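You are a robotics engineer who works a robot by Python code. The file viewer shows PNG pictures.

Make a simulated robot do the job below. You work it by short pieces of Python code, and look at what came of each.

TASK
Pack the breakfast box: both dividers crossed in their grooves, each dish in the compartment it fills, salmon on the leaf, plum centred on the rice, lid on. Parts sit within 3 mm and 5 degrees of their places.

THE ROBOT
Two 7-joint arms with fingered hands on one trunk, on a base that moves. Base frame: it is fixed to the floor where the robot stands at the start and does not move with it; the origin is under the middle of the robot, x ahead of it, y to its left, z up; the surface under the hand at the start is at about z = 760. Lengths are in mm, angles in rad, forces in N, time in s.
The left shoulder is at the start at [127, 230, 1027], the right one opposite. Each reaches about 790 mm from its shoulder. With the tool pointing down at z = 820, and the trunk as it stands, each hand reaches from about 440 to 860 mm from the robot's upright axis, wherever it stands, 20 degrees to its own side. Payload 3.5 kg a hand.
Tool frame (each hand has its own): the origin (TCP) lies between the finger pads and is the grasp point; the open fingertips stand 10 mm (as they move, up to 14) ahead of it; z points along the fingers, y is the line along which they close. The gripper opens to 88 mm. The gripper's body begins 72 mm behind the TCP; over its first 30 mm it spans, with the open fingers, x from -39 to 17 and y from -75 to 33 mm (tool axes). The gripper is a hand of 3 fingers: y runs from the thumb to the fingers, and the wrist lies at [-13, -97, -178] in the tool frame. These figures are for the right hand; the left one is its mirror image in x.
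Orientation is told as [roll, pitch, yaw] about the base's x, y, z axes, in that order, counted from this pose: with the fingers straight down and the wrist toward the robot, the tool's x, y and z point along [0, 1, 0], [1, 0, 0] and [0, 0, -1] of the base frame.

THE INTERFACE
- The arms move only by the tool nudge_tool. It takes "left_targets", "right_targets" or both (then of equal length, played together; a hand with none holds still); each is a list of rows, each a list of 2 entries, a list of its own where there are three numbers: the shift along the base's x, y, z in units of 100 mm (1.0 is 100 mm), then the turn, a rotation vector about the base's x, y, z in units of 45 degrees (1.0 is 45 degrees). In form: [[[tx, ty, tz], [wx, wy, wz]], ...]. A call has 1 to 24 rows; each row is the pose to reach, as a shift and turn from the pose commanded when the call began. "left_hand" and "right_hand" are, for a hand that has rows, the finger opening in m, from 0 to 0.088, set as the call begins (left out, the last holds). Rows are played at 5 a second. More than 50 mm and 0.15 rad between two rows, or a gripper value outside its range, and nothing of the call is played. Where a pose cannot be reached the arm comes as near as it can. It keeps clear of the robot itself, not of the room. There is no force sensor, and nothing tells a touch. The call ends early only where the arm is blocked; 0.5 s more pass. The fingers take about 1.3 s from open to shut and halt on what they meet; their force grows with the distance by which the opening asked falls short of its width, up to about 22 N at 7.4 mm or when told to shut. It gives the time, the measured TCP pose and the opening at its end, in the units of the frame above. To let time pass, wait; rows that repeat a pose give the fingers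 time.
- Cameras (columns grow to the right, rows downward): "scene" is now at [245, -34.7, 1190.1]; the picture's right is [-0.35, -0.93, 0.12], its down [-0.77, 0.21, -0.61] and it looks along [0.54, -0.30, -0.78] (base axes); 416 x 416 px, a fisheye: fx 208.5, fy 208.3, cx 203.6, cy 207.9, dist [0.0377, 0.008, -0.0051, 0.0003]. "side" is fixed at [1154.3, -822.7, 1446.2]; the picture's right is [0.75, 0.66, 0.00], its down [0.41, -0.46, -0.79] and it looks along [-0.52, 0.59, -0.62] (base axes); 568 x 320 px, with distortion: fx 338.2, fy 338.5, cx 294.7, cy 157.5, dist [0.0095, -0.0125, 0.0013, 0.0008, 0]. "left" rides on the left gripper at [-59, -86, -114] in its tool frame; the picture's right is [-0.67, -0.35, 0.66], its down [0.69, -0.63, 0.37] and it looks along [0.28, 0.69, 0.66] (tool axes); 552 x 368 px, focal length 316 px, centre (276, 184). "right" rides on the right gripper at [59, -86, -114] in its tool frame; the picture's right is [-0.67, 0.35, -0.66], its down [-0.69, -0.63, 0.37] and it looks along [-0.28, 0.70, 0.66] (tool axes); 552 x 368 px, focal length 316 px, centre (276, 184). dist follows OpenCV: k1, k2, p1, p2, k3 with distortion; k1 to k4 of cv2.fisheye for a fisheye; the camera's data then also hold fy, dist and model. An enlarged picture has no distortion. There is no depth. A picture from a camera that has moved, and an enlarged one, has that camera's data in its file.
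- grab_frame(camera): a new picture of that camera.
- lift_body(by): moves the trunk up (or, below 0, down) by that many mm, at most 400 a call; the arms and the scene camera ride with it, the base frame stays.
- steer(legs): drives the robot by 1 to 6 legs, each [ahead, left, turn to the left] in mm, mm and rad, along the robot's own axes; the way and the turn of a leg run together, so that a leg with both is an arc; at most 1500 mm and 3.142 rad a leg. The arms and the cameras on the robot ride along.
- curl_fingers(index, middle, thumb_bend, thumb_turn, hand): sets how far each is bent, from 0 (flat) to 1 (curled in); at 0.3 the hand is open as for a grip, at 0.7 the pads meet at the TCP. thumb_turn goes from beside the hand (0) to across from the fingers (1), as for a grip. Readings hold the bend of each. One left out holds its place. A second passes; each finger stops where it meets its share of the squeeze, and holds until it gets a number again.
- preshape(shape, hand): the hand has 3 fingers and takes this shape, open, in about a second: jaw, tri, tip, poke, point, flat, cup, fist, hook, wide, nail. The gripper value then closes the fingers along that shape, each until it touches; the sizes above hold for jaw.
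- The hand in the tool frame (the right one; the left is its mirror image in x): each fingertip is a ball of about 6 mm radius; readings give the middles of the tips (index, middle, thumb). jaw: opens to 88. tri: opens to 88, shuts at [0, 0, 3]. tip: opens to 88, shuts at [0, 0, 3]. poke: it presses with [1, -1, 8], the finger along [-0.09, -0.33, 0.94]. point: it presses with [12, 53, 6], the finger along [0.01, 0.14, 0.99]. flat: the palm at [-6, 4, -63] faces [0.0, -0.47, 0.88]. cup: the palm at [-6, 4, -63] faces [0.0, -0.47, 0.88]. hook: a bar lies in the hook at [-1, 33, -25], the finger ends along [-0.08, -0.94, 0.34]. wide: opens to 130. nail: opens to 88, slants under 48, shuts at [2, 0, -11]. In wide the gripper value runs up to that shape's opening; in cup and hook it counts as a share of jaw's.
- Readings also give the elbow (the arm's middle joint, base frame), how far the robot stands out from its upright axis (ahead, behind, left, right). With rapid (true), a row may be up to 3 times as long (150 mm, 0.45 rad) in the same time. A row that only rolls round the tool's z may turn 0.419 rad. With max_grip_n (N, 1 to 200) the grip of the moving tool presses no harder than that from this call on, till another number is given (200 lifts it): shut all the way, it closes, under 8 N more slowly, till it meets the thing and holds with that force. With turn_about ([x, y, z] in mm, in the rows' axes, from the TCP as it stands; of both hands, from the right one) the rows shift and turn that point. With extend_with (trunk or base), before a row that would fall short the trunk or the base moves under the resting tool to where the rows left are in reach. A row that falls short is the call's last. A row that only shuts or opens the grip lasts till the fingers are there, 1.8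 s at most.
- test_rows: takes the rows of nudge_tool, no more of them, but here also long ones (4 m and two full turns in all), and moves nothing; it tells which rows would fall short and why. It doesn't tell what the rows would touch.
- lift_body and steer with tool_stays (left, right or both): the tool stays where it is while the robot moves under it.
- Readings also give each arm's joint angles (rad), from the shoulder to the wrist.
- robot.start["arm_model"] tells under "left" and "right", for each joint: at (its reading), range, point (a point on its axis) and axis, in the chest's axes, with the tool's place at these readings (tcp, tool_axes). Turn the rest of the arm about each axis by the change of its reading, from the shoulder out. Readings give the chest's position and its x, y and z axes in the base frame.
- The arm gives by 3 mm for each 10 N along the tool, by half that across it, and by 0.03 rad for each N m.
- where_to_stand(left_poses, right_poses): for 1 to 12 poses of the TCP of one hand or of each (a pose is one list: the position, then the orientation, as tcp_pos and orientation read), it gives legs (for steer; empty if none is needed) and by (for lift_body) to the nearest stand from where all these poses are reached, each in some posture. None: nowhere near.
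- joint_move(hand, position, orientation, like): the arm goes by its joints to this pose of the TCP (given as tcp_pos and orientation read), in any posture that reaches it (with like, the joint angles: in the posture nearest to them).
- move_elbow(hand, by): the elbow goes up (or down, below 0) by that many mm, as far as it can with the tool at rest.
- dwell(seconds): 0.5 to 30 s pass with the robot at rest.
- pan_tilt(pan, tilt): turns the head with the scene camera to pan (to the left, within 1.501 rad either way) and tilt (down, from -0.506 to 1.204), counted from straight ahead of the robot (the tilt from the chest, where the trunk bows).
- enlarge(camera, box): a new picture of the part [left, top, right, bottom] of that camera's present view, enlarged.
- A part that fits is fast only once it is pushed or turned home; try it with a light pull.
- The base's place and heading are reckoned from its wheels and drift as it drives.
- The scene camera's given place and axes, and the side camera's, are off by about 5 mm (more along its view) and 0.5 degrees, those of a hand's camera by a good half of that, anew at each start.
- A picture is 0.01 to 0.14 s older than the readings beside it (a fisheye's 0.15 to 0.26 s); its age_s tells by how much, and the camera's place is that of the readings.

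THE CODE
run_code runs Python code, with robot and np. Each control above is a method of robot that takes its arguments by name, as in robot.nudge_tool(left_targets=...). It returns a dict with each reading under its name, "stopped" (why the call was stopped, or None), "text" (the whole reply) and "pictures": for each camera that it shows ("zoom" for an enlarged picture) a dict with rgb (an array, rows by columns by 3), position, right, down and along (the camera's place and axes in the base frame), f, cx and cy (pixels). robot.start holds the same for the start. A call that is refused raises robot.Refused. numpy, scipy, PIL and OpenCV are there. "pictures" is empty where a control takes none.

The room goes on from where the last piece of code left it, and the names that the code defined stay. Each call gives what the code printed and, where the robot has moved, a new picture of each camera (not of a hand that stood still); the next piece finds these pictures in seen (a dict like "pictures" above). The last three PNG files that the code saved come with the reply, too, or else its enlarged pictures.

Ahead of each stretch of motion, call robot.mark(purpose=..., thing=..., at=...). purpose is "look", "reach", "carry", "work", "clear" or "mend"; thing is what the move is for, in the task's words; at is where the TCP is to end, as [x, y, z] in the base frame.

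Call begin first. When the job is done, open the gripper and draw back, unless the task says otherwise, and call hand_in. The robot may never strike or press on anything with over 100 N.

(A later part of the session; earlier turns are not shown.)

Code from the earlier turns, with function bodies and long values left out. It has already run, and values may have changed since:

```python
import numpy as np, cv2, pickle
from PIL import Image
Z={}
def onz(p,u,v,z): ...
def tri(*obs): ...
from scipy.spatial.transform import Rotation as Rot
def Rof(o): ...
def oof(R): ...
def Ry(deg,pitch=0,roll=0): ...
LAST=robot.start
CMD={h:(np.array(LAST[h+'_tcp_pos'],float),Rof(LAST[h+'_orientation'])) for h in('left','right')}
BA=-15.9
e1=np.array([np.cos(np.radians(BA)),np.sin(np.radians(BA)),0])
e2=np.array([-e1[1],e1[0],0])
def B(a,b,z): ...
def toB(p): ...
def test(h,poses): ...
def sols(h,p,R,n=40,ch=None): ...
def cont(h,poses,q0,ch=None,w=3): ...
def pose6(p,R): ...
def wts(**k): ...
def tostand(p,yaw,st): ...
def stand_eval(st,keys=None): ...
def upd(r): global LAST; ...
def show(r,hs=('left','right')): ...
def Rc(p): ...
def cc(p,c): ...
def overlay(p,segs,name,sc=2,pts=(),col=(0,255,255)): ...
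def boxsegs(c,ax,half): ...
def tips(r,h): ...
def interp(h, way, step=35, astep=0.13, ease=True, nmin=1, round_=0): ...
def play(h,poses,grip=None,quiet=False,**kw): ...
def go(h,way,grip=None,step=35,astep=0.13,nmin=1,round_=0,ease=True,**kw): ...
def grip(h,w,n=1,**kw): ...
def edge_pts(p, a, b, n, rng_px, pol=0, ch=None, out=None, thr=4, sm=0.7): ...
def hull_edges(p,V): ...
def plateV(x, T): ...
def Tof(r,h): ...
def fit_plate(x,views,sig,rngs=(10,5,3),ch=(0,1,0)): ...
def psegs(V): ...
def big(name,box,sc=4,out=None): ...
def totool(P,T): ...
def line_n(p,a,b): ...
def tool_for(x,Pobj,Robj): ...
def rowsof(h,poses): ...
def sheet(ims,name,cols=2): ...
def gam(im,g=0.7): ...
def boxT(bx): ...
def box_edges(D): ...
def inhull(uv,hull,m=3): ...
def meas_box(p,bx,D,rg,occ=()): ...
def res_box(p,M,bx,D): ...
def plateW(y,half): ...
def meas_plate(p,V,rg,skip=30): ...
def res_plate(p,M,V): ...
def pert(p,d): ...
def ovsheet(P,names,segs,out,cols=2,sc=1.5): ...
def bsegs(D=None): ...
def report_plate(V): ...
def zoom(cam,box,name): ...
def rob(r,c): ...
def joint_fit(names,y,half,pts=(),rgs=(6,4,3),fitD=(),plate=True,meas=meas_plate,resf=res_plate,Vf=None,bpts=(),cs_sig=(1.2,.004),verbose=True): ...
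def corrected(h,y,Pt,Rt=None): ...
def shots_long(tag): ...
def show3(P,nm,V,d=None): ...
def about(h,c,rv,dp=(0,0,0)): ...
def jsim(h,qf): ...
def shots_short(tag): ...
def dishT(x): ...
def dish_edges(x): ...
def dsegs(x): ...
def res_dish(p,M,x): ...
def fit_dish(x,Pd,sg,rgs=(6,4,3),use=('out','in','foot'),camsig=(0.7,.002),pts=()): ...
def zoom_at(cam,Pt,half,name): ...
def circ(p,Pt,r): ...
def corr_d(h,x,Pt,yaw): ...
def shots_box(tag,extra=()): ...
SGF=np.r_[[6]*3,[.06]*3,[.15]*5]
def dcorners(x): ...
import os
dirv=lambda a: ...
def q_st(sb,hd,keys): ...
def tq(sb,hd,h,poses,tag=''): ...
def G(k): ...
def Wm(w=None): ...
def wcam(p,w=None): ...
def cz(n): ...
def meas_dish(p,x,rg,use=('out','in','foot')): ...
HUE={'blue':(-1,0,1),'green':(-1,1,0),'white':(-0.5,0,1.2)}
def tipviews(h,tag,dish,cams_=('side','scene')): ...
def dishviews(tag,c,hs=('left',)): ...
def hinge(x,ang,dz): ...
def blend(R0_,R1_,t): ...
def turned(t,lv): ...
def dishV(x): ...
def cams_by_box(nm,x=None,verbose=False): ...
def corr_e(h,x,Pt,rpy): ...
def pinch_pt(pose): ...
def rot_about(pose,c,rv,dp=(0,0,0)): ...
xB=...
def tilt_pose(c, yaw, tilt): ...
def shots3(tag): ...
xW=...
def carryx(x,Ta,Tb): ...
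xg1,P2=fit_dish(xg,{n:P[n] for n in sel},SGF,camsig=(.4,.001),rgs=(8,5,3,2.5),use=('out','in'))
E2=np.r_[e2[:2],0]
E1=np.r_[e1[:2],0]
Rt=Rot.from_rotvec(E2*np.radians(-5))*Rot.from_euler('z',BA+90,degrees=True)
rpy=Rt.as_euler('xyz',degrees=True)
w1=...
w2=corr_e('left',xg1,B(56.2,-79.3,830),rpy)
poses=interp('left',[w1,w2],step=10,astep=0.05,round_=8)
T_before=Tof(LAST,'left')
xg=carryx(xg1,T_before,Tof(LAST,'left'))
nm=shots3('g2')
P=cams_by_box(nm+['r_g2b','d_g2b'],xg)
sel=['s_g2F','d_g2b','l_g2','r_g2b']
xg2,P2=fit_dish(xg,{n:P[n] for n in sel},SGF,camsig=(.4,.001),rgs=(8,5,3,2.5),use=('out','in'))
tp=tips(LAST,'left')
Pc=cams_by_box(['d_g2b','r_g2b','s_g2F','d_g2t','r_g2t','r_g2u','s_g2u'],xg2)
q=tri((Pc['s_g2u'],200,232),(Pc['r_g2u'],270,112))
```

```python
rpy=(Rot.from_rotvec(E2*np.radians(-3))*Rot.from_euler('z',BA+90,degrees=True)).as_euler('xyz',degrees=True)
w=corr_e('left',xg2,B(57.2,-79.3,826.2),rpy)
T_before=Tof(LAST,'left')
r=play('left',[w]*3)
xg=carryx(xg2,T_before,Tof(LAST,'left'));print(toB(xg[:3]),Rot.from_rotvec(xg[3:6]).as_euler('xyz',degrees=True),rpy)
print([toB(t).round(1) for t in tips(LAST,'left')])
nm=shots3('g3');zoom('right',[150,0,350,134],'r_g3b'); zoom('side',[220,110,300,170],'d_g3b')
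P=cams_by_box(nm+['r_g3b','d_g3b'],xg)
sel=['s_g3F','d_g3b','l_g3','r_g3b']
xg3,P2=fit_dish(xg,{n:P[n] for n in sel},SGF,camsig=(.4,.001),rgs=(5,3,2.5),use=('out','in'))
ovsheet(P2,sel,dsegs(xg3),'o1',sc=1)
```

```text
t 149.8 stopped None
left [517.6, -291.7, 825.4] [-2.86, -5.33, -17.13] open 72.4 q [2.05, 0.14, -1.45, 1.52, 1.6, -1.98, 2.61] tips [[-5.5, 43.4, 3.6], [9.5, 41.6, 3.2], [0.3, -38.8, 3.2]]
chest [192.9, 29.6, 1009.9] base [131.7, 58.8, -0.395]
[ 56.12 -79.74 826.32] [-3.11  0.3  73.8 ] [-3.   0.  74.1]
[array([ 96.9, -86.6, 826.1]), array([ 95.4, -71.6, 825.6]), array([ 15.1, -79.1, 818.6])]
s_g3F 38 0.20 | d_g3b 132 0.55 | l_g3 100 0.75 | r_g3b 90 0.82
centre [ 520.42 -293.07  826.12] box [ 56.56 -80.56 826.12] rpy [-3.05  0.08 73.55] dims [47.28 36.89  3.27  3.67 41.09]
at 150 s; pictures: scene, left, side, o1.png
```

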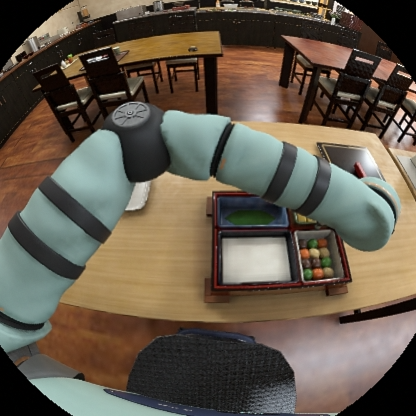

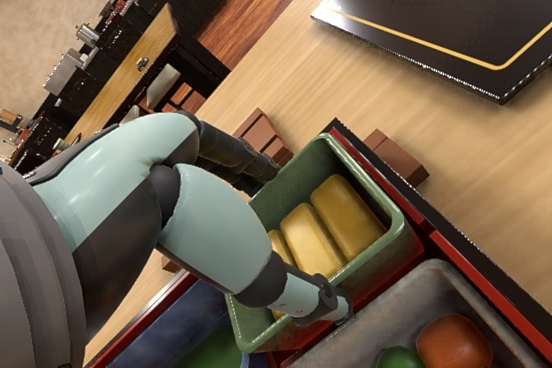

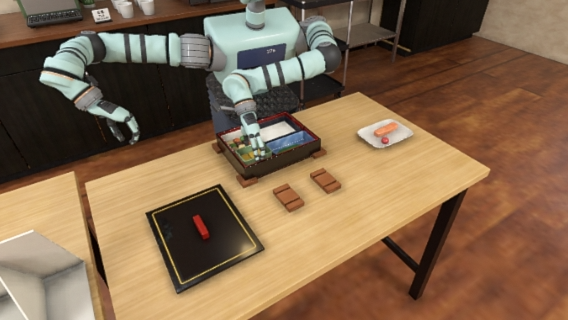

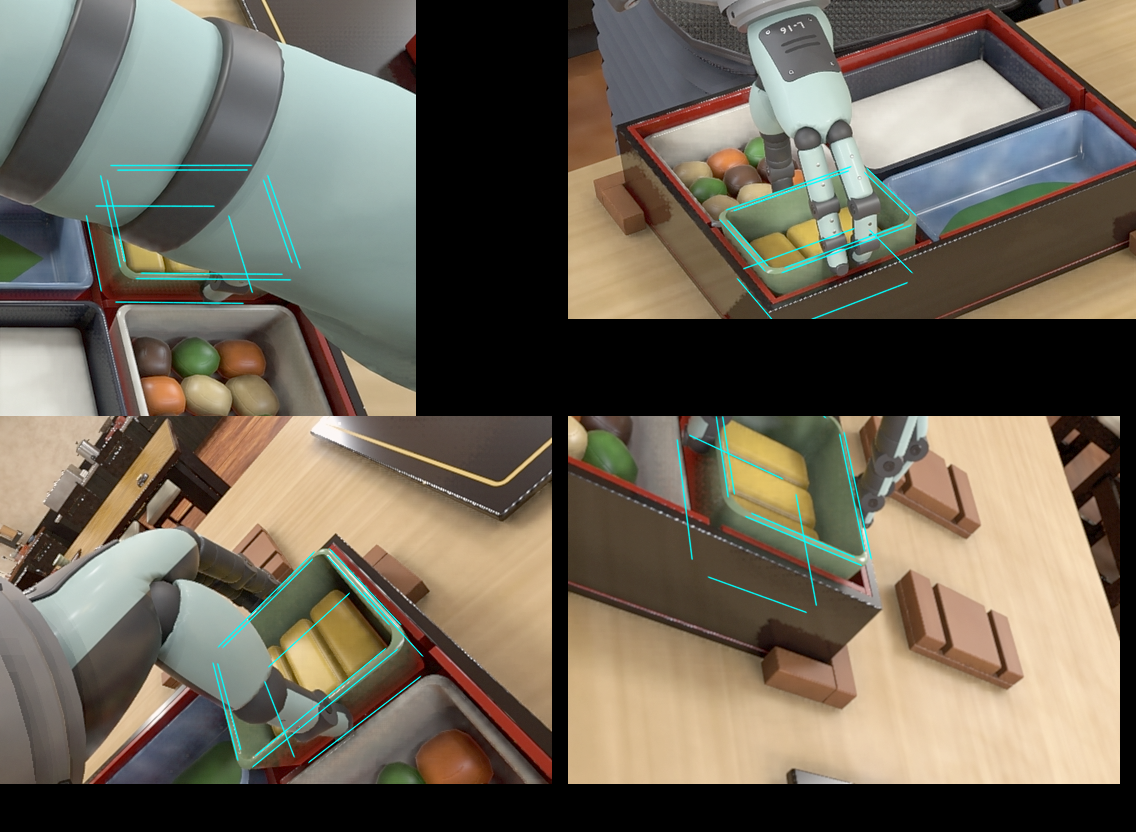

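```python
p,R=CMD['left']
w=(p+0.6*E1+1.1*E2,R)
r=play('left',[w])
robot.mark(purpose='clear',thing='green egg dish',at=(w[0]+[0,0,0]).tolist())
r=play('left',[w]*2,0.080)
nm=shots3('g4');zoom('right',[150,0,350,134],'r_g4b'); zoom('side',[220,110,300,170],'d_g4b')
sel=['s_g4F','d_g4b','l_g4','r_g4b']
sheet([Z[n]['rgb'] for n in sel],'o2')
```

```text
t 150.4 stopped None
left [517.7, -291.7, 824.4] [-2.86, -5.39, -17.02] open 72.8 q [2.05, 0.15, -1.45, 1.53, 1.6, -1.98, 2.61] tips [[-5.5, 43.4, 3.6], [8.5, 41.4, 4.4], [0.3, -38.8, 3.2]]
chest [192.8, 29.6, 1009.9] base [131.7, 58.8, -0.395]
t 151.5 stopped None
left [517.7, -291.7, 824.7] [-2.86, -5.39, -17.02] open 81.0 q [2.05, 0.15, -1.45, 1.53, 1.6, -1.98, 2.61] tips [[-4.8, 42.0, 4.9], [8.8, 44.5, 3.7], [1.3, -46.2, 2.8]]
chest [192.7, 29.7, 1009.9] base [131.7, 58.8, -0.395]
at 152 s; pictures: scene, left, side, o2.png
```

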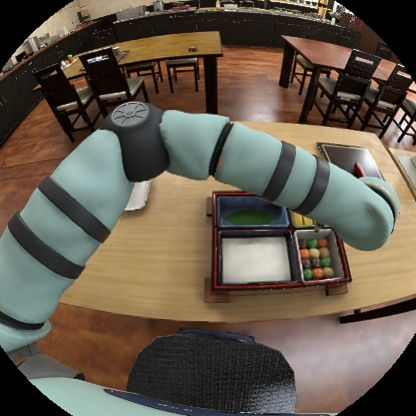

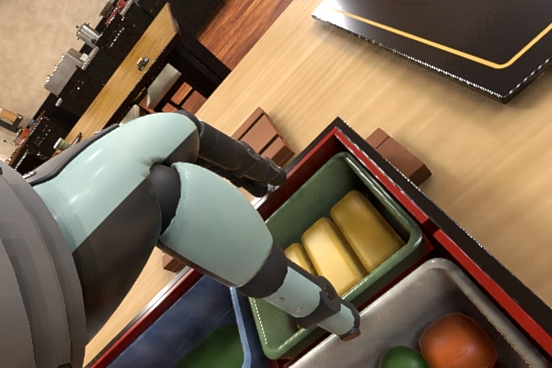

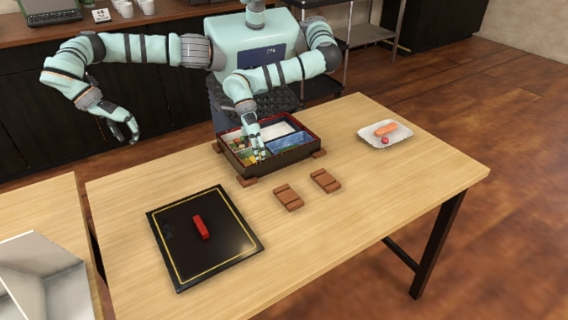

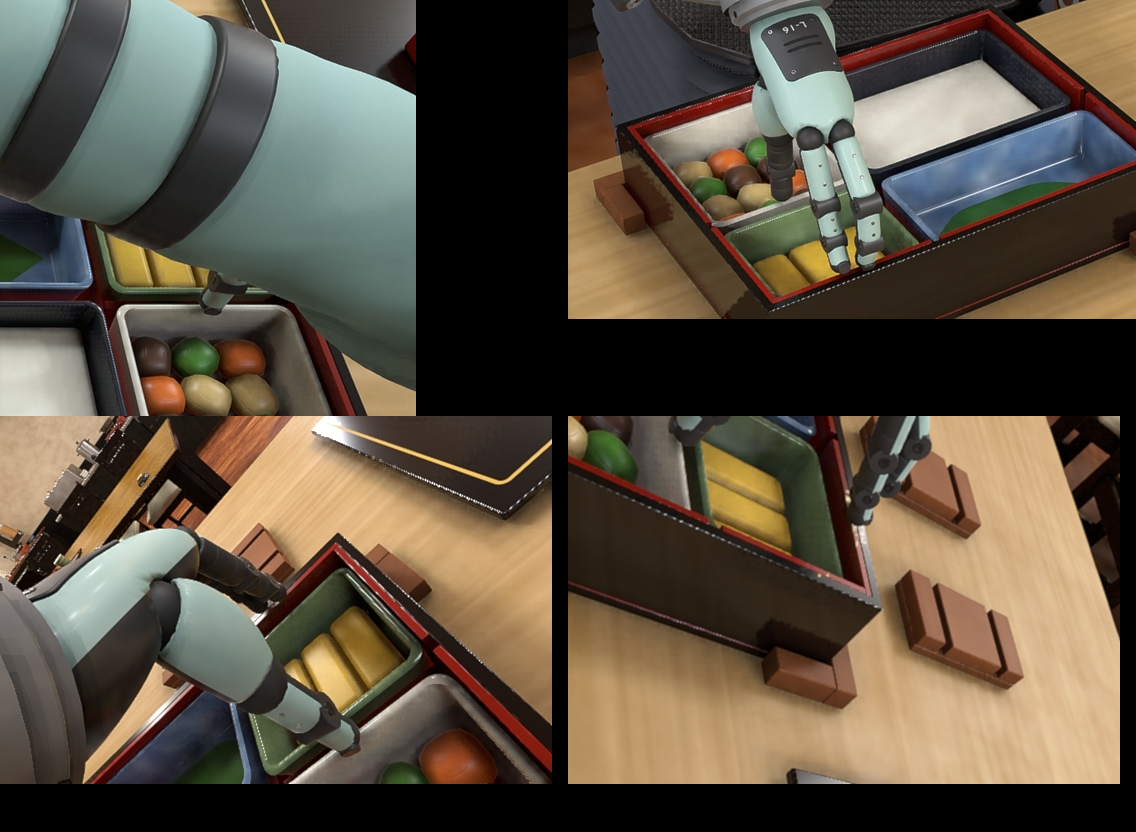

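```python
xg=xg3.copy();xg[:3]=B(59.3,-79.3,807.8);xg[3:6]=[0,0,np.radians(BA+90)]
P=cams_by_box(nm+['r_g4b','d_g4b'],xg)
xG,P2=fit_dish(xg,{n:P[n] for n in sel},SGF,camsig=(.4,.001),rgs=(6,4,3,2.5),use=('out','in'))
ovsheet(P2,sel,dsegs(xG),'o1',sc=1)
zoom_at('side',np.array([745,115,770.]),25,'d_sal')
print([k for k in Z if 'plate' in k or 'blue' in k or 'far' in k or k.endswith('gp')])
sheet([Z[n]['rgb'] for n in ['d_sal','s_blue','l_plate','d_gp']],'o2')
```

```text
s_g4F 60 0.55 | d_g4b 154 0.90 | l_g4 96 0.33 | r_g4b 101 0.53
centre [ 521.83 -293.22  807.62] box [ 57.95 -80.32 807.62] rpy [ 2.03  0.02 74.07] dims [47.35 37.17  3.23  3.67 41.09]
['s_blue', 'l_plate', 'd_gp', 's_far', 's_gp', 'l_gp']
at 152 s; pictures: o1.png, o2.png
```

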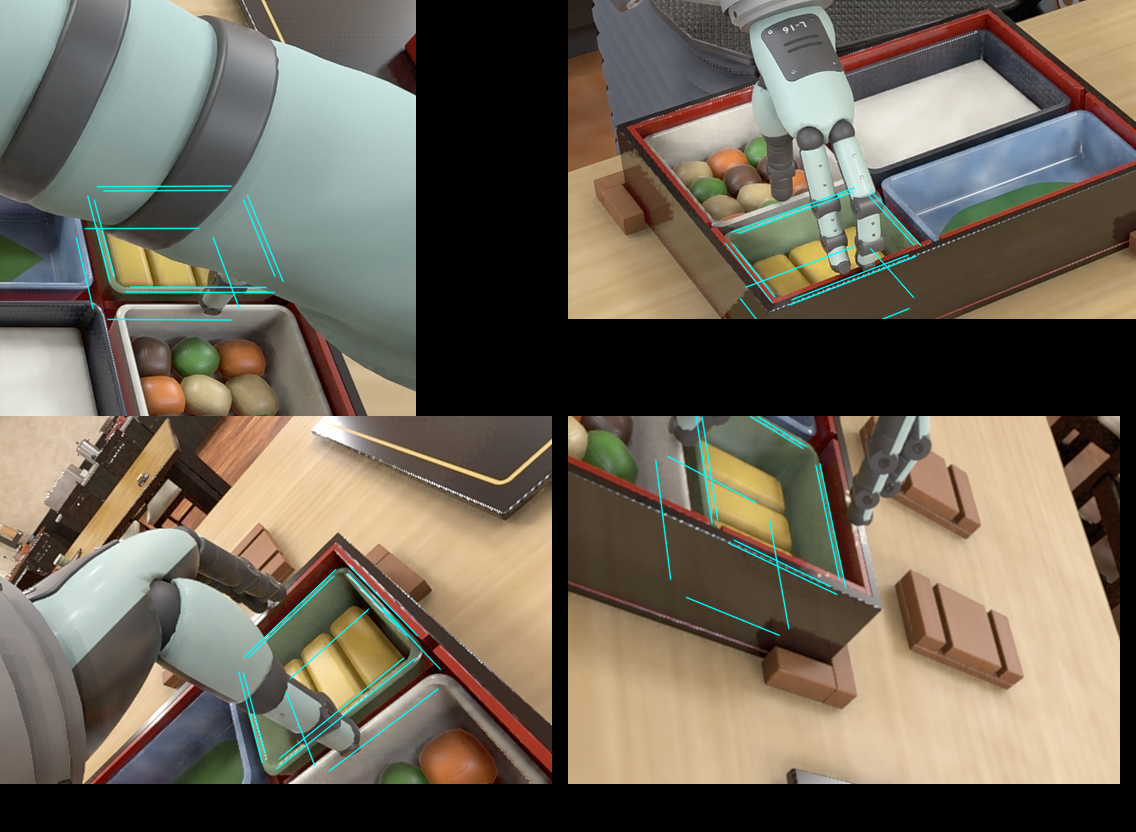

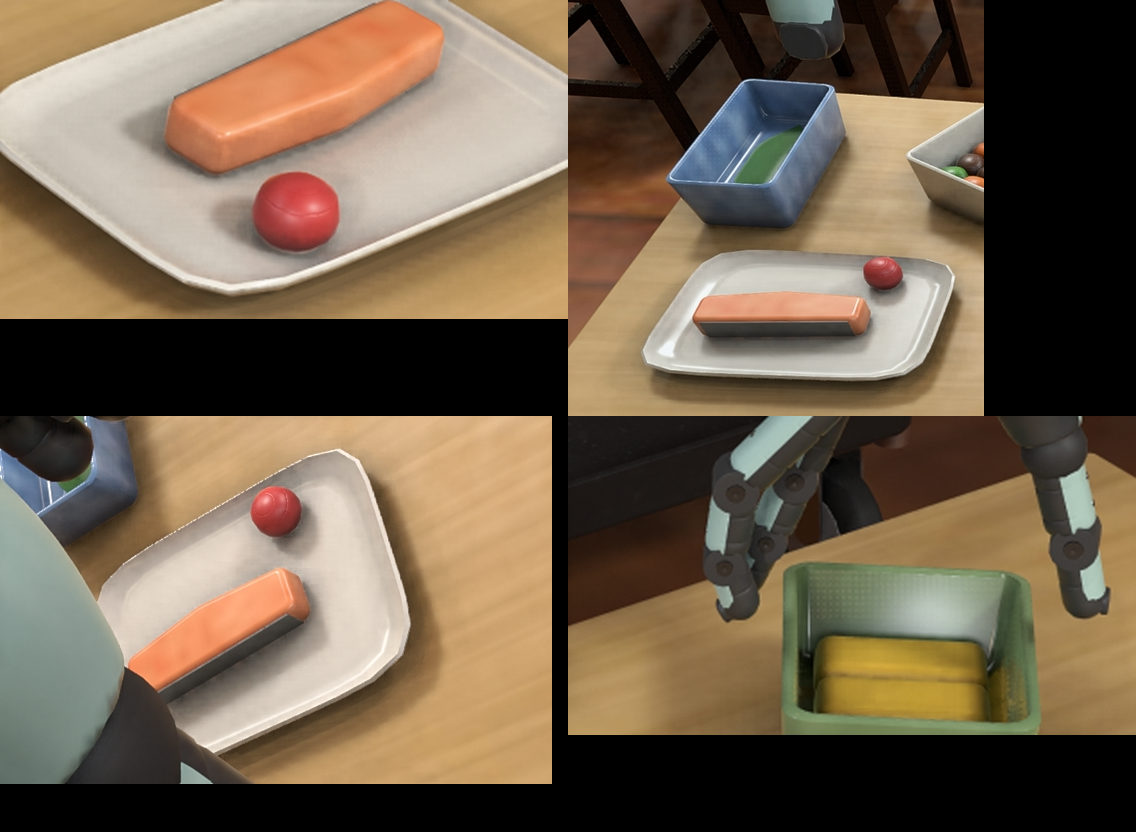

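```python
zoom_at('side',np.array([735,130,775.]),20,'d_sal')
for n in ['d_sal','s_blue','l_plate']:
    p=Z[n];print(n,p['rgb'].shape,p.get('old'),np.round(p['position'],1),p['f'])
im=Z['d_sal']['rgb'];Image.fromarray(im).resize((im.shape[1]*2,im.shape[0]*2),Image.LANCZOS).save('o1.png')
im=Z['s_blue']['rgb'][240:390,70:400];Image.fromarray(im).resize((im.shape[1]*4,im.shape[0]*4),Image.LANCZOS).save('o2.png')
im=Z['l_plate']['rgb'][50:320,100:370];Image.fromarray(im).resize((im.shape[1]*4,im.shape[0]*4),Image.LANCZOS).save('o3.png')
```

```text
d_sal (319, 568, 3) None [1154.3 -822.7 1446.2] 4816.0
s_blue (416, 416, 3) True [ 245.   -34.7 1190.1] 760.5
l_plate (368, 552, 3) True [ 408.9  -54.6 1217.2] 1160.9
at 152 s; pictures: o1.png, o2.png, o3.png
```

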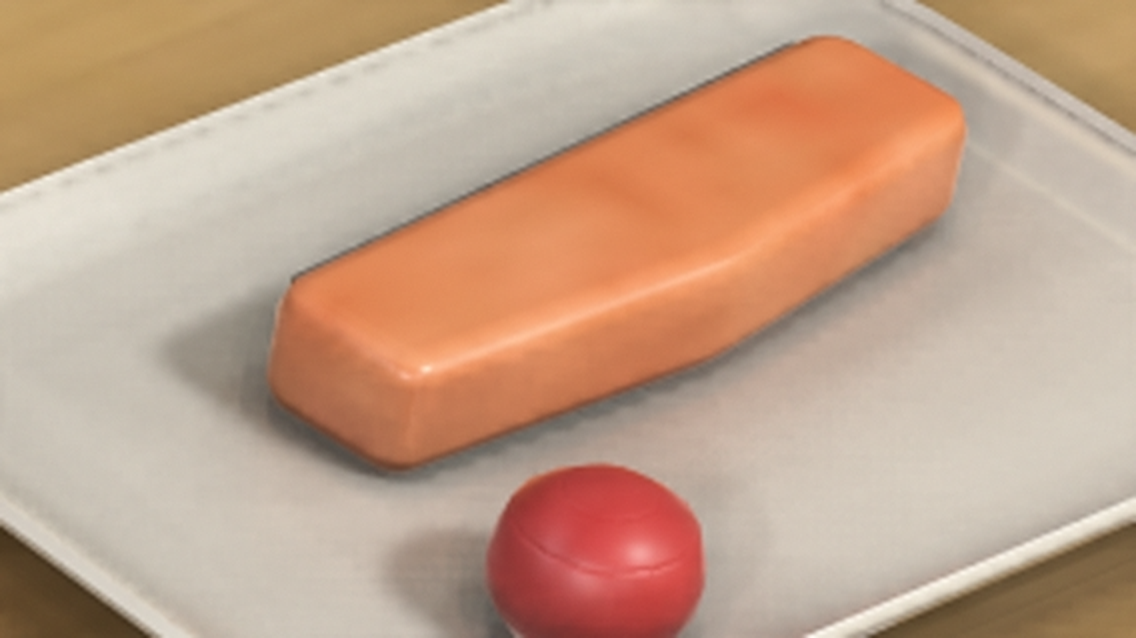

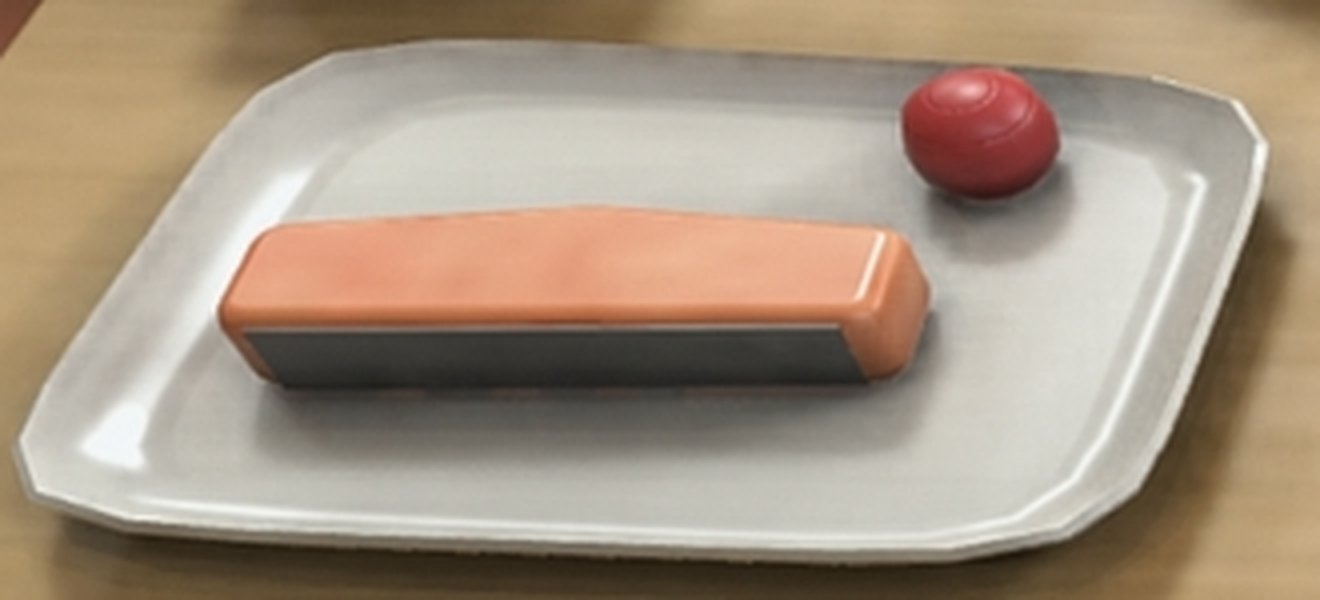

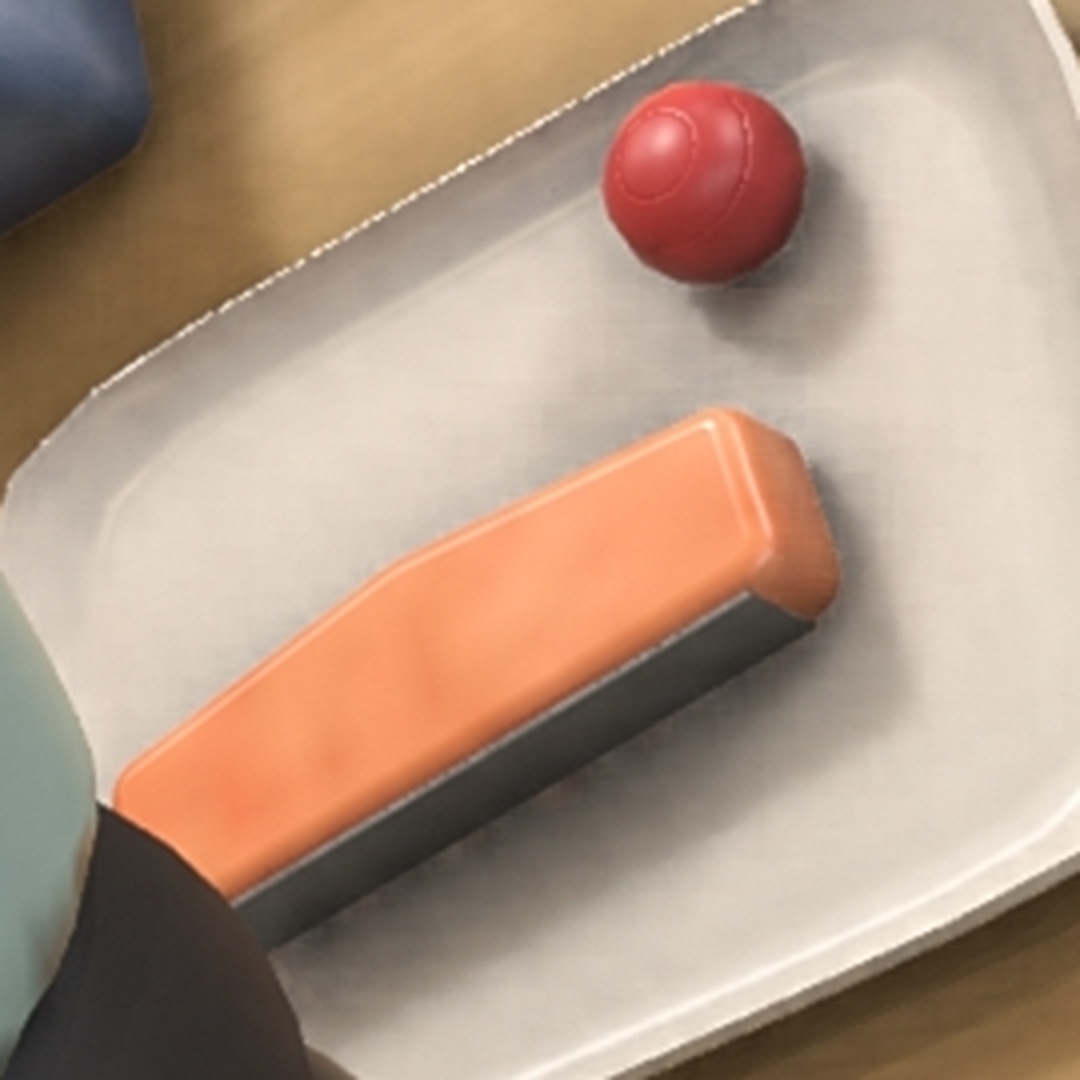

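```python
pd_,ps_,pl_=cz('d_sal'),cz('s_blue'),cz('l_plate')
D_=lambda u,v:(pd_,u/2-.25,v/2-.25);S_=lambda u,v:(ps_,u/4+70-.375,v/4+240-.375);L_=lambda u,v:(pl_,u/4+100-.375,v/4+50-.375)
K={'skinTR':[D_(292,277),S_(840,325),L_(749,592)],'skinTL':[D_(800,40),S_(243,329)],'skinBR':[S_(868,381),L_(815,625)],'bulge':[D_(745,250),S_(597,207),L_(400,568)],'farR':[D_(418,375),S_(893,233),L_(722,415)],'farL':[D_(953,105),S_(275,230),L_(123,782)],'plum':[D_(595,562),S_(981,132),L_(704,182)]}
KP={}
for k,o in K.items():
    q,e=tri(*o);KP[k]=q;print(k,q.round(1),toB(q).round(1),e)
d=KP['skinTL']-KP['skinTR'];print(np.linalg.norm(d),np.degrees(np.arctan2(d[1],d[0])))
for z in (763,765,767):
    print(z,[toB(onz(*D_(u,v),z)).round(1) for u,v in [(270,392),(400,474),(725,352),(948,212)]])
print('plum r',108/2/pd_['f']*np.linalg.norm(KP['plum']-pd_['position']),101/4/pl_['f']*np.linalg.norm(KP['plum']-pl_['position']))
```

```text
skinTR [708.6 107.1 783.2] [127.9 355.9 783.2] [0.7, 0.2, 0.5]
skinTL [728.7 196.9 783.1] [122.6 447.8 783.1] [0.0, 0.0]
skinBR [709.3 107.8 769. ] [128.3 356.7 769. ] [0.0, 0.0]
bulge [747.7 146.  783.6] [154.9 404.  783.6] [1.1, 0.3, 0.9]
farR [730.8  98.9 782.6] [151.5 354.1 782.6] [0.4, 0.5, 0.1]
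farL [751.7 193.8 784.4] [145.6 451.  784.4] [0.1, 0.3, 0.4]
plum [763.2  86.6 776.4] [186.1 351.1 776.4] [0.4, 0.3, 0.1]
92.05258652991986 77.3817797696584
763 [array([124.8, 358.2, 763. ]), array([146.9, 359.2, 763. ]), array([149.2, 412.5, 763. ]), array([141.6, 459.9, 763. ])]
765 [array([126.9, 355.9, 765. ]), array([148.8, 356.9, 765. ]), array([151.2, 410.1, 765. ]), array([143.6, 457.3, 765. ])]
767 [array([128.9, 353.6, 767. ]), array([150.8, 354.7, 767. ]), array([153.1, 407.6, 767. ]), array([145.5, 454.7, 767. ])]
plum r 13.391063261008938 12.711272513668405
at 152 s; pictures: none, as the robot has not moved
```

```python
ang=77.4;ul=dirv(ang);un_=dirv(ang-90)
skm=(KP['skinTL']+KP['skinTR'])/2
SC=np.array([skm[0],skm[1],0])+np.r_[un_[:2],0]*13;print(SC)
p,R=CMD['left']
Rs_=Ry(ang-180)
hov=(np.array([SC[0],SC[1],820]),Rs_)
way=[(p+[0,0,45],blend(R,Ry(-20),.6)),(np.array([590,-130,880.]),Ry(-52)),(np.array([715,110,850.]),Ry(-97)),hov]
poses=interp('left',way,step=42,astep=0.14,round_=50)
print(len(poses));r=test('left',poses+[(np.array([SC[0],SC[1],778]),Rs_)])
for p_,R_ in poses[:6]: print(p_.round(0),np.degrees(oof(R_)).round(0))
```

```text
[731.34 149.18   0.  ]
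14
every row is in reach
left fingertips at the last pose, as now bent (base frame): [[718.0, 112.0, 775.0], [731.0, 106.0, 776.0], [743.0, 196.0, 777.0]]
[ 518. -292.  846.] [ -2.  -4. -18.]
[ 531. -263.  869.] [ -1.  -2. -25.]
[ 548. -225.  873.] [ -0.  -1. -33.]
[ 564. -188.  876.] [ -0.  -1. -40.]
[ 581. -150.  878.] [ -0.  -0. -48.]
[ 599. -113.  877.] [ -0.  -0. -55.]
at 152 s; pictures: scene, side
```

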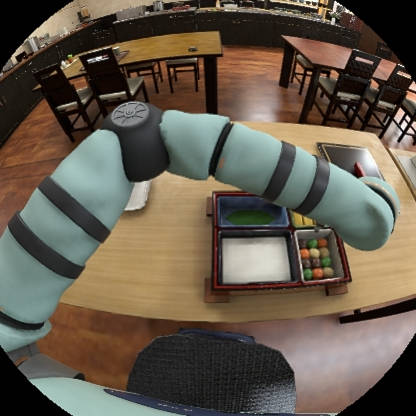

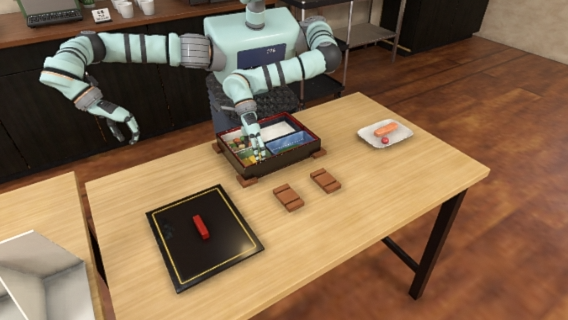

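```python
robot.mark(purpose='reach',thing='salmon',at=[SC[0],SC[1],778])
r=play('left',poses)
r=robot.preshape(shape='wide',hand='left');upd(r);show(r,('left',))
nm=shots3('h1')
zoom_at('side',np.array([SC[0],SC[1],795]),35,'d_sal1');zoom_at('scene',np.array([SC[0],SC[1],795]),32,'s_sal1')
sheet([Z[n]['rgb'] for n in ['d_sal1','s_sal1','l_h1','s_h1F']],'o1')
```

```text
t 155.4 stopped None
left [731.6, 152.9, 821.3] [-0.17, 0.06, -102.44] open 80.7 q [0.98, 1.51, -0.6, 1.72, 2.52, -1.44, -0.62] tips [[-5.6, 42.8, 4.1], [8.8, 44.5, 3.7], [1.0, -45.8, 1.8]]
chest [194.5, 32.1, 1010.0] base [131.7, 58.8, -0.395]
t 156.3 stopped None
left [731.6, 152.9, 821.3] [-0.17, -0.06, -102.44] open 126.6 q [0.98, 1.51, -0.6, 1.72, 2.52, -1.44, -0.62] tips [[-4.9, 69.5, -10.3], [9.0, 68.7, -8.5], [0.0, -70.2, -12.0]]
chest [194.5, 32.1, 1010.0] base [131.7, 58.8, -0.395]
at 156 s; pictures: scene, left, side, o1.png
```

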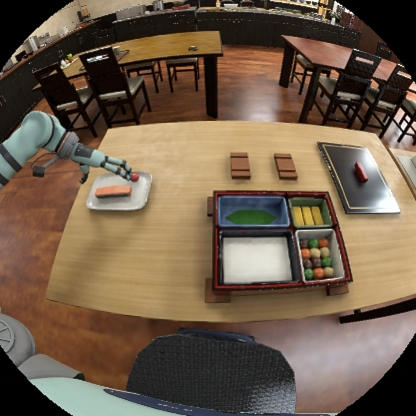

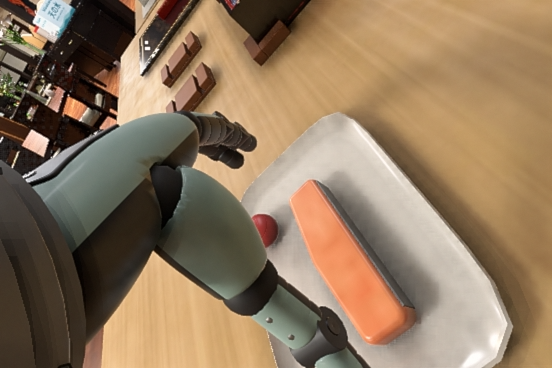

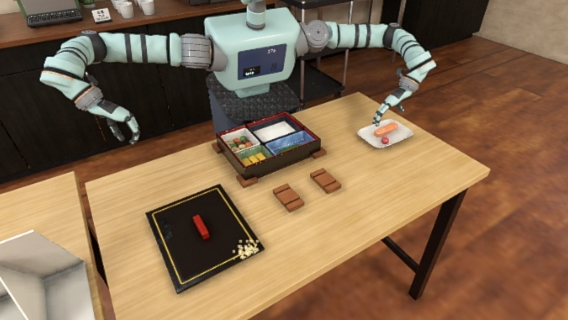

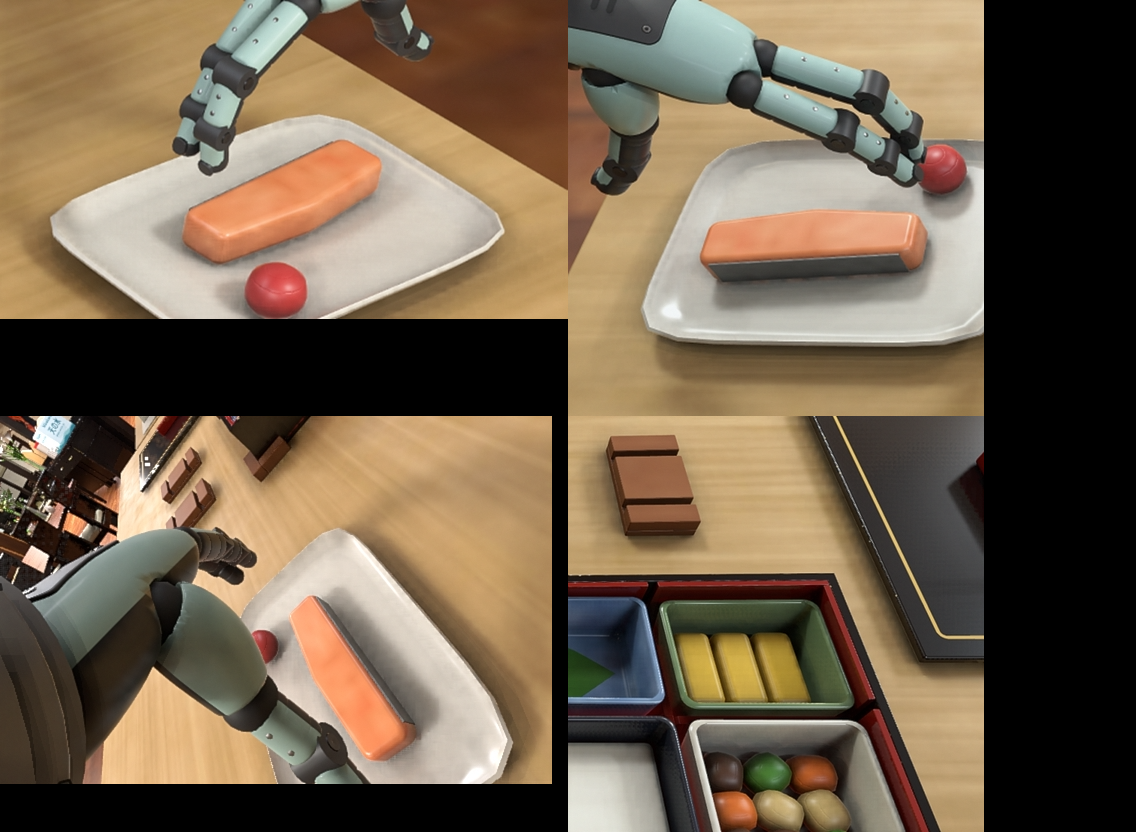

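```python
zoom('side',[215,228,285,268],'d_spot');zoom('scene',[320,135,400,215],'s_spot')
zoom('scene',[205,175,295,245],'s_h1B');zoom('scene',[280,185,345,240],'s_h1G');zoom('right',[150,0,350,134],'r_h1b'); zoom('side',[220,110,300,170],'d_h1b');zoom('side',[250,112,322,160],'d_h1c');zoom('scene',[205,215,305,300],'s_h1Ri')
sheet([Z[n]['rgb'] for n in ['d_spot','s_spot','s_h1B','s_h1Ri']],'o1')
P=cams_by_box(nm+['s_h1B','s_h1G','r_h1b','d_h1b','d_h1c','s_h1Ri'],None)
sel=['s_h1G','d_h1b','r_h1b','s_h1F']
xG,P2=fit_dish(xG,{n:P[n] for n in sel},SGF,camsig=(.4,.001),rgs=(4,3,2.5),use=('out','in'))
ovsheet(P2,sel,dsegs(xG),'o2',sc=1);print(xB,xW)
```

```text
s_h1G 176 0.30 | d_h1b 155 0.86 | r_h1b 112 0.56 | s_h1F 176 0.26
centre [ 521.48 -292.34  807.41] box [ 57.38 -79.57 807.41] rpy [ 0.76  0.13 74.05] dims [47.23 37.33  3.38  3.67 41.09]
[ 559.38 -167.3   808.5    -0.01    0.02   -1.86   75.06   37.39    3.45
    3.8    41.  ] [ 426.09 -265.19  807.12   -0.01   -0.     -0.28   54.94   46.9     3.25
    4.02   40.83]
at 156 s; pictures: o1.png, o2.png
```

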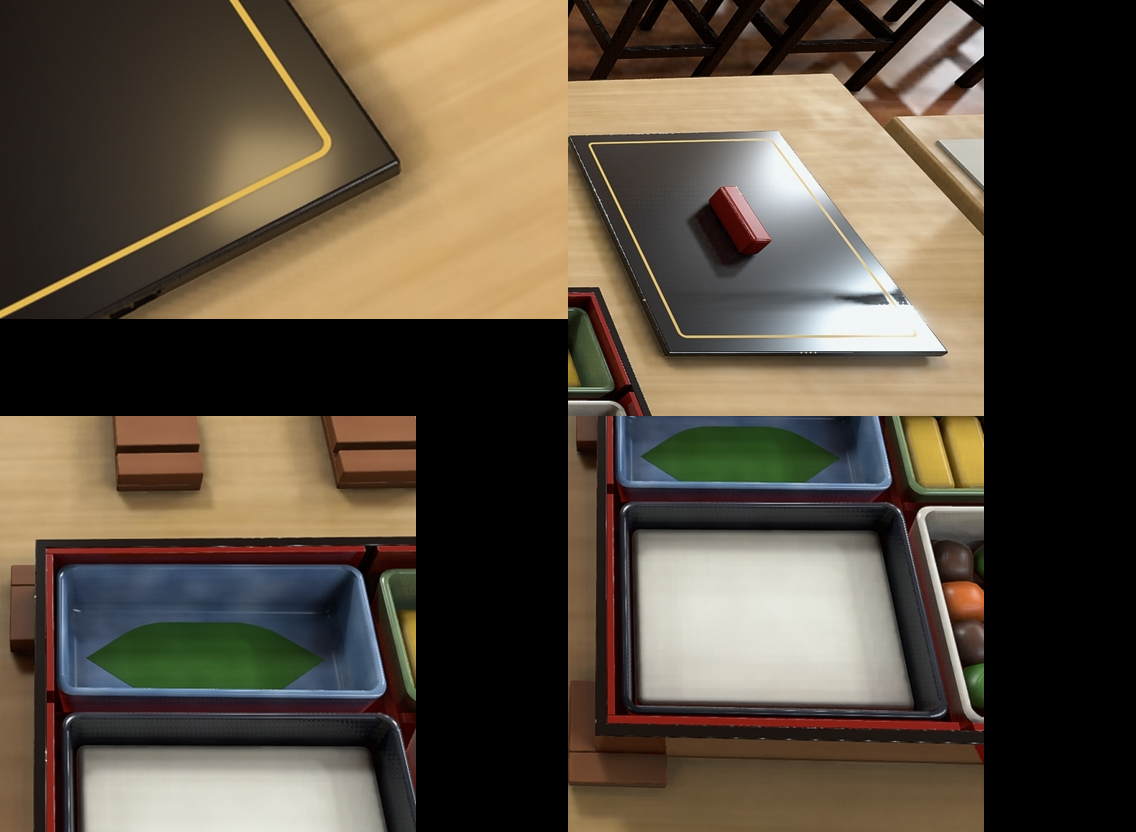

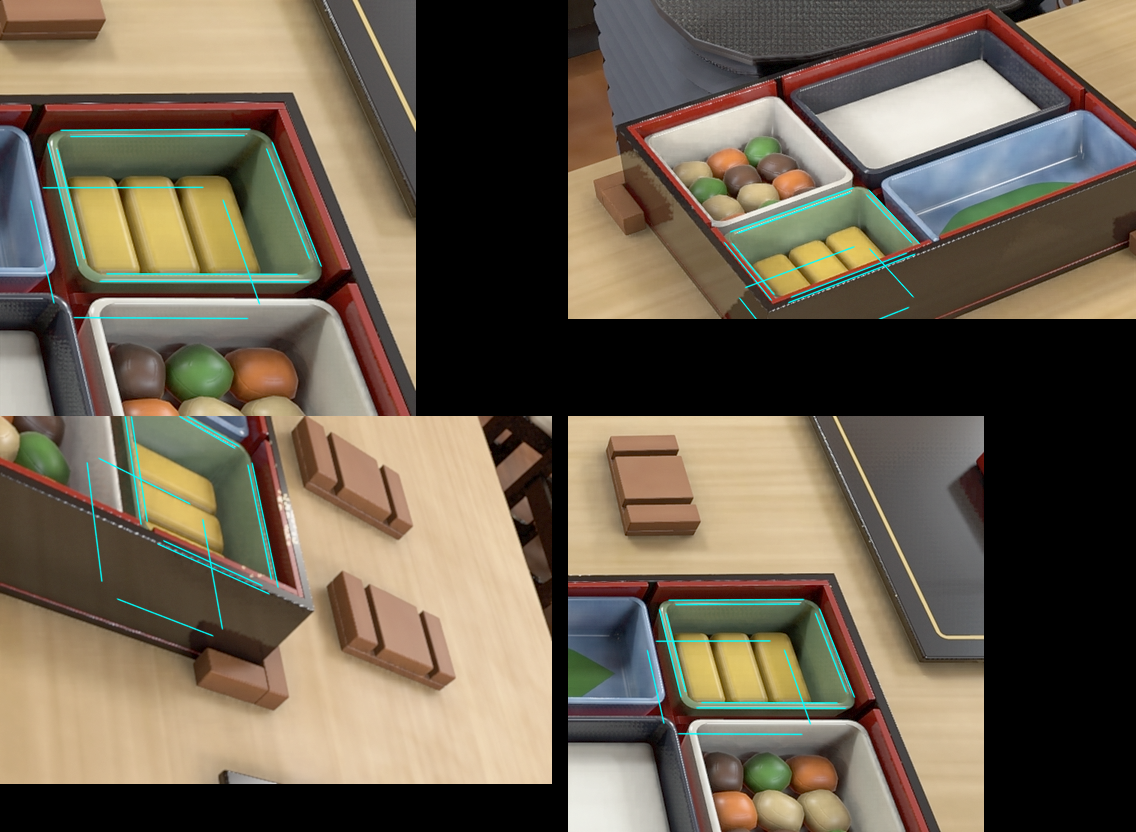

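```python
pB=P['s_h1B'];pD=P['d_h1c']
Image.fromarray(gam(pB['rgb'],.7)).resize((1248,1248),Image.LANCZOS).crop((100,380,1248,950)).save('o1.png')
Image.fromarray(gam(pD['rgb'],.7)).resize((pD['rgb'].shape[1]*2,pD['rgb'].shape[0]*2),Image.LANCZOS).save('o2.png')
for z in (769,770.5,772):
    a=toB(onz(pB,86.5,242,z));b=toB(onz(pB,323.5,244,z));print(z,a.round(1),b.round(1),((a+b)/2).round(1),toB(onz(pB,200,206,z)).round(1))
# salmon model
def salmon_pts(c,ang,z):
    u=np.r_[dirv(ang)[:2],0];n=np.r_[dirv(ang-90)[:2],0]
    return [np.array([c[0],c[1],z])+u*a+n*b for a,b in [(-49,-13),(49,-13),(49,11.5),(0,16.5),(-49,11.5)]]
def salsegs(c,ang,z0,z1):
    A=salmon_pts(c,ang,z0);Bq=salmon_pts(c,ang,z1)
    return [(A[i],A[(i+1)%5]) for i in range(5)]+[(Bq[i],Bq[(i+1)%5]) for i in range(5)]+list(zip(A,Bq))
ims=[]
for n in ['d_sal1','s_sal1','l_h1']:
    p=cz(n);overlay(p,salsegs(SC,ang,766.5,784.5)+sum([circ(p,t,6) for t in tips(LAST,'left')],[]),'tmp',sc=1.5 if 0 else 1);ims.append(np.array(Image.open('tmp.png')))
os.remove('tmp.png');sheet(ims,'o3')
```

```text
769 [ 64.9 110.6 769. ] [ 63.7 -11.1 769. ] [ 64.3  49.8 769. ] [ 87.   49.8 769. ]
770.5 [ 64.  110.7 770.5] [ 62.9 -10.5 770.5] [ 63.4  50.1 770.5] [ 86.   50.  770.5]
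772 [ 63.2 110.8 772. ] [ 62. -10. 772.] [ 62.6  50.4 772. ] [ 85.1  50.3 772. ]
at 156 s; pictures: o1.png, o2.png, o3.png
```

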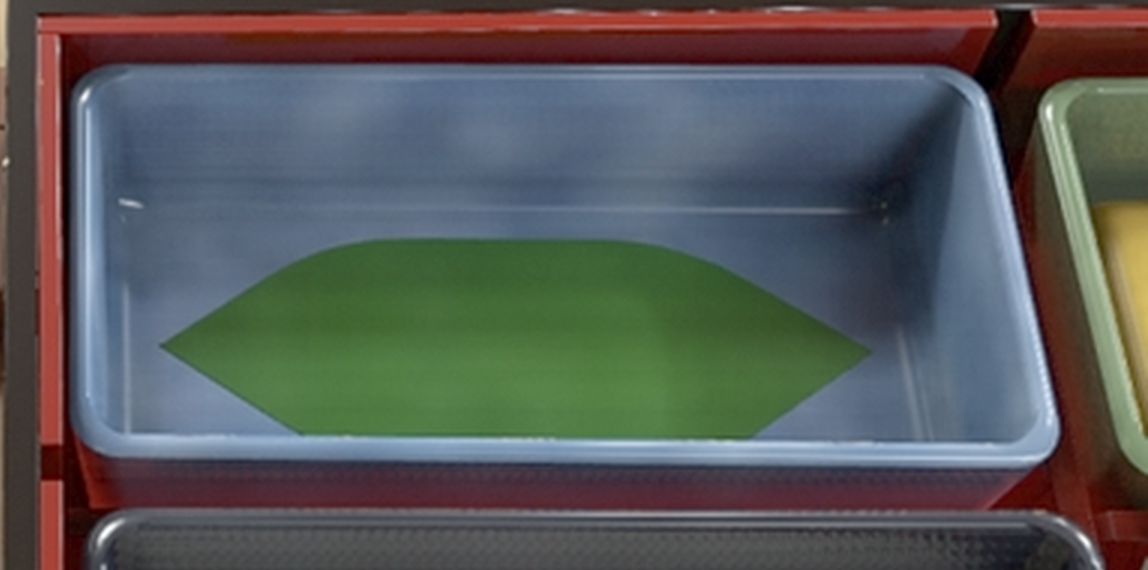

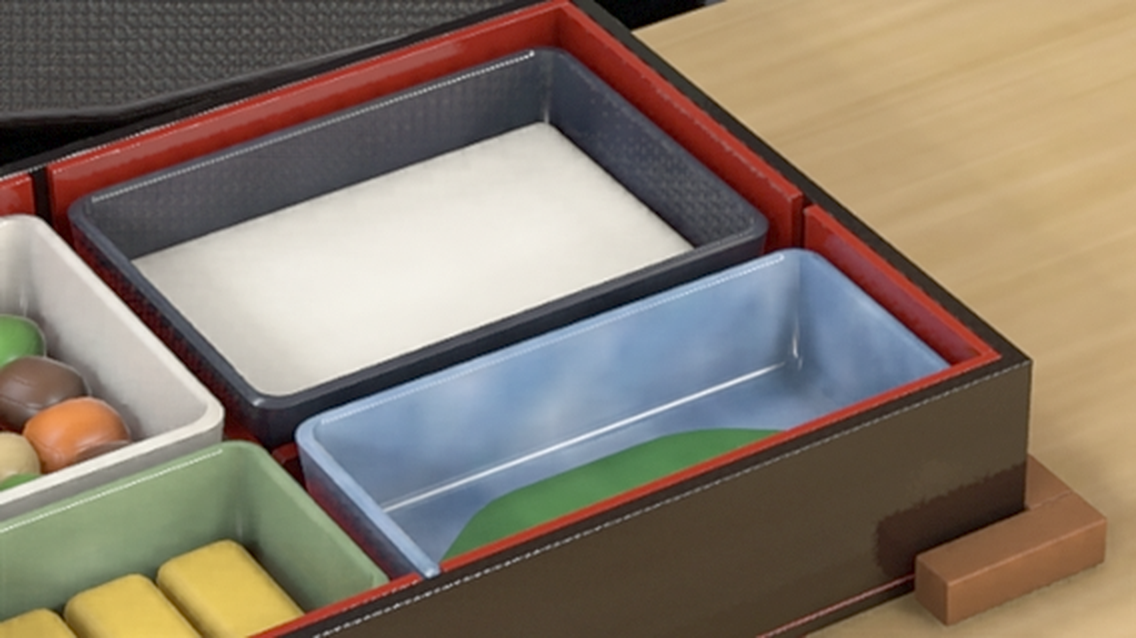

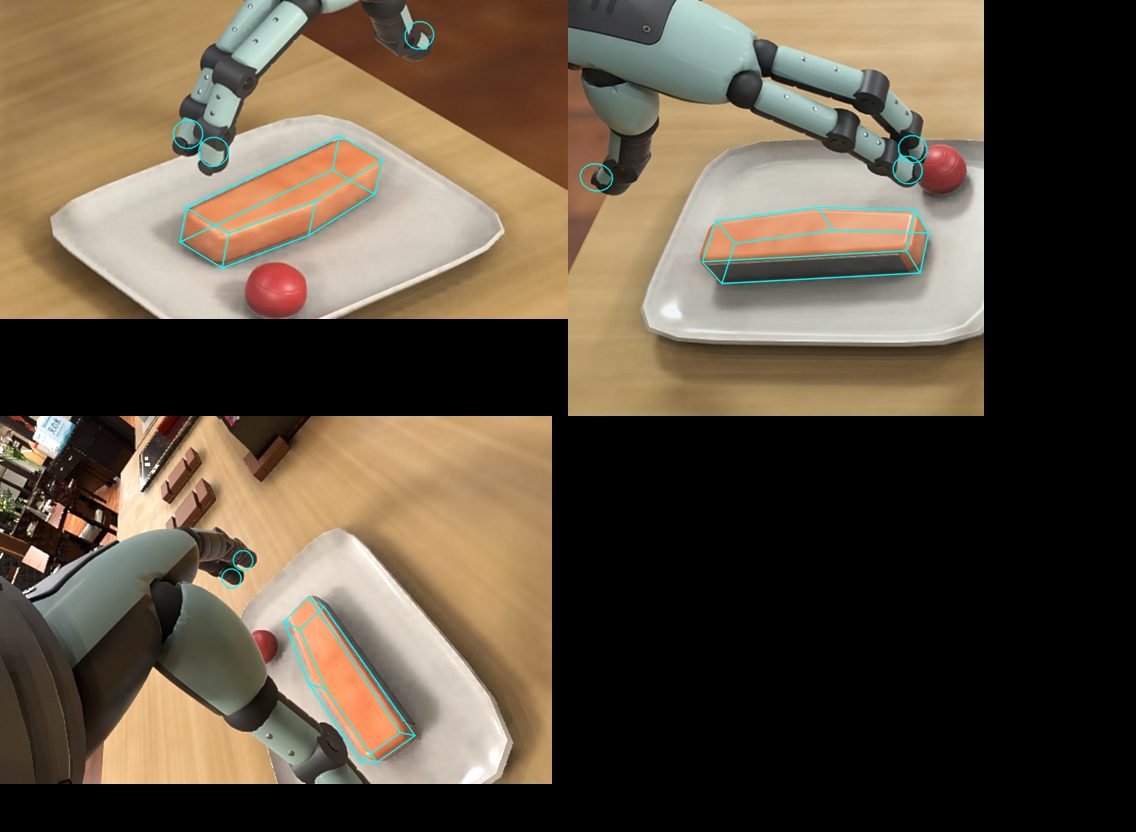

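```python
for z in (769,770.5,772,773.5,775,777):
    a=toB(onz(pB,(160+100)/3-.33,(346+380)/3-.33,z));b=toB(onz(pB,(872+100)/3-.33,(351+380)/3-.33,z));f_=toB(onz(pB,(500+100)/3-.33,(239+380)/3-.33,z))
    c=(a+b)/2
    n1=toB(onz(pD,560/2-.25,474/2-.25,z));n2=toB(onz(pD,640/2-.25,444/2-.25,z))
    fl=toB(onz(pB,(500+100)/3,(209+380)/3,z));fl2=toB(onz(pD,600/2,430/2,z))
    print(z,c.round(1),'near edge by symmetry',(2*c[0]-f_[0]).round(1),'side sees',n1.round(1),n2.round(1),'floor edges',fl[0].round(1),fl2[0].round(1))
DISHHUE=HUE['blue']
sel=['s_h1B','d_h1c','d_h1b','s_h1L']
xB2,P2=fit_dish(xB,{n:P[n] for n in sel},SGF,camsig=(.4,.001),rgs=(4,3,2.5),use=('out','in'))
```

```text
769 [ 64.6  49.7 769. ] near edge by symmetry 42.2 side sees [ 28.6  49.2 769. ] [ 28.7  73.  769. ] floor edges 93.1 18.3
770.5 [ 63.7  50.  770.5] near edge by symmetry 41.5 side sees [ 30.3  48.1 770.5] [ 30.4  71.9 770.5] floor edges 92.1 20.1
772 [ 62.9  50.3 772. ] near edge by symmetry 40.7 side sees [ 32.1  47.1 772. ] [ 32.2  70.8 772. ] floor edges 91.2 21.8
773.5 [ 62.   50.6 773.5] near edge by symmetry 39.9 side sees [ 33.8  46.1 773.5] [ 33.9  69.7 773.5] floor edges 90.2 23.6
775 [ 61.2  50.9 775. ] near edge by symmetry 39.1 side sees [ 35.6  45.  775. ] [ 35.7  68.6 775. ] floor edges 89.3 25.4
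777 [ 60.1  51.3 777. ] near edge by symmetry 38.1 side sees [ 37.9  43.6 777. ] [ 38.   67.2 777. ] floor edges 88.0 27.7
s_h1B 221 0.32 | d_h1c 242 0.53 | d_h1b 239 0.51 | s_h1L 220 0.24
centre [ 559.87 -167.73  807.87] box [ 60.16  50.8  807.87] rpy [  -0.5     0.04 -106.37] dims [75.12 37.39  3.56  3.8  41.  ]
at 156 s; pictures: none, as the robot has not moved
```

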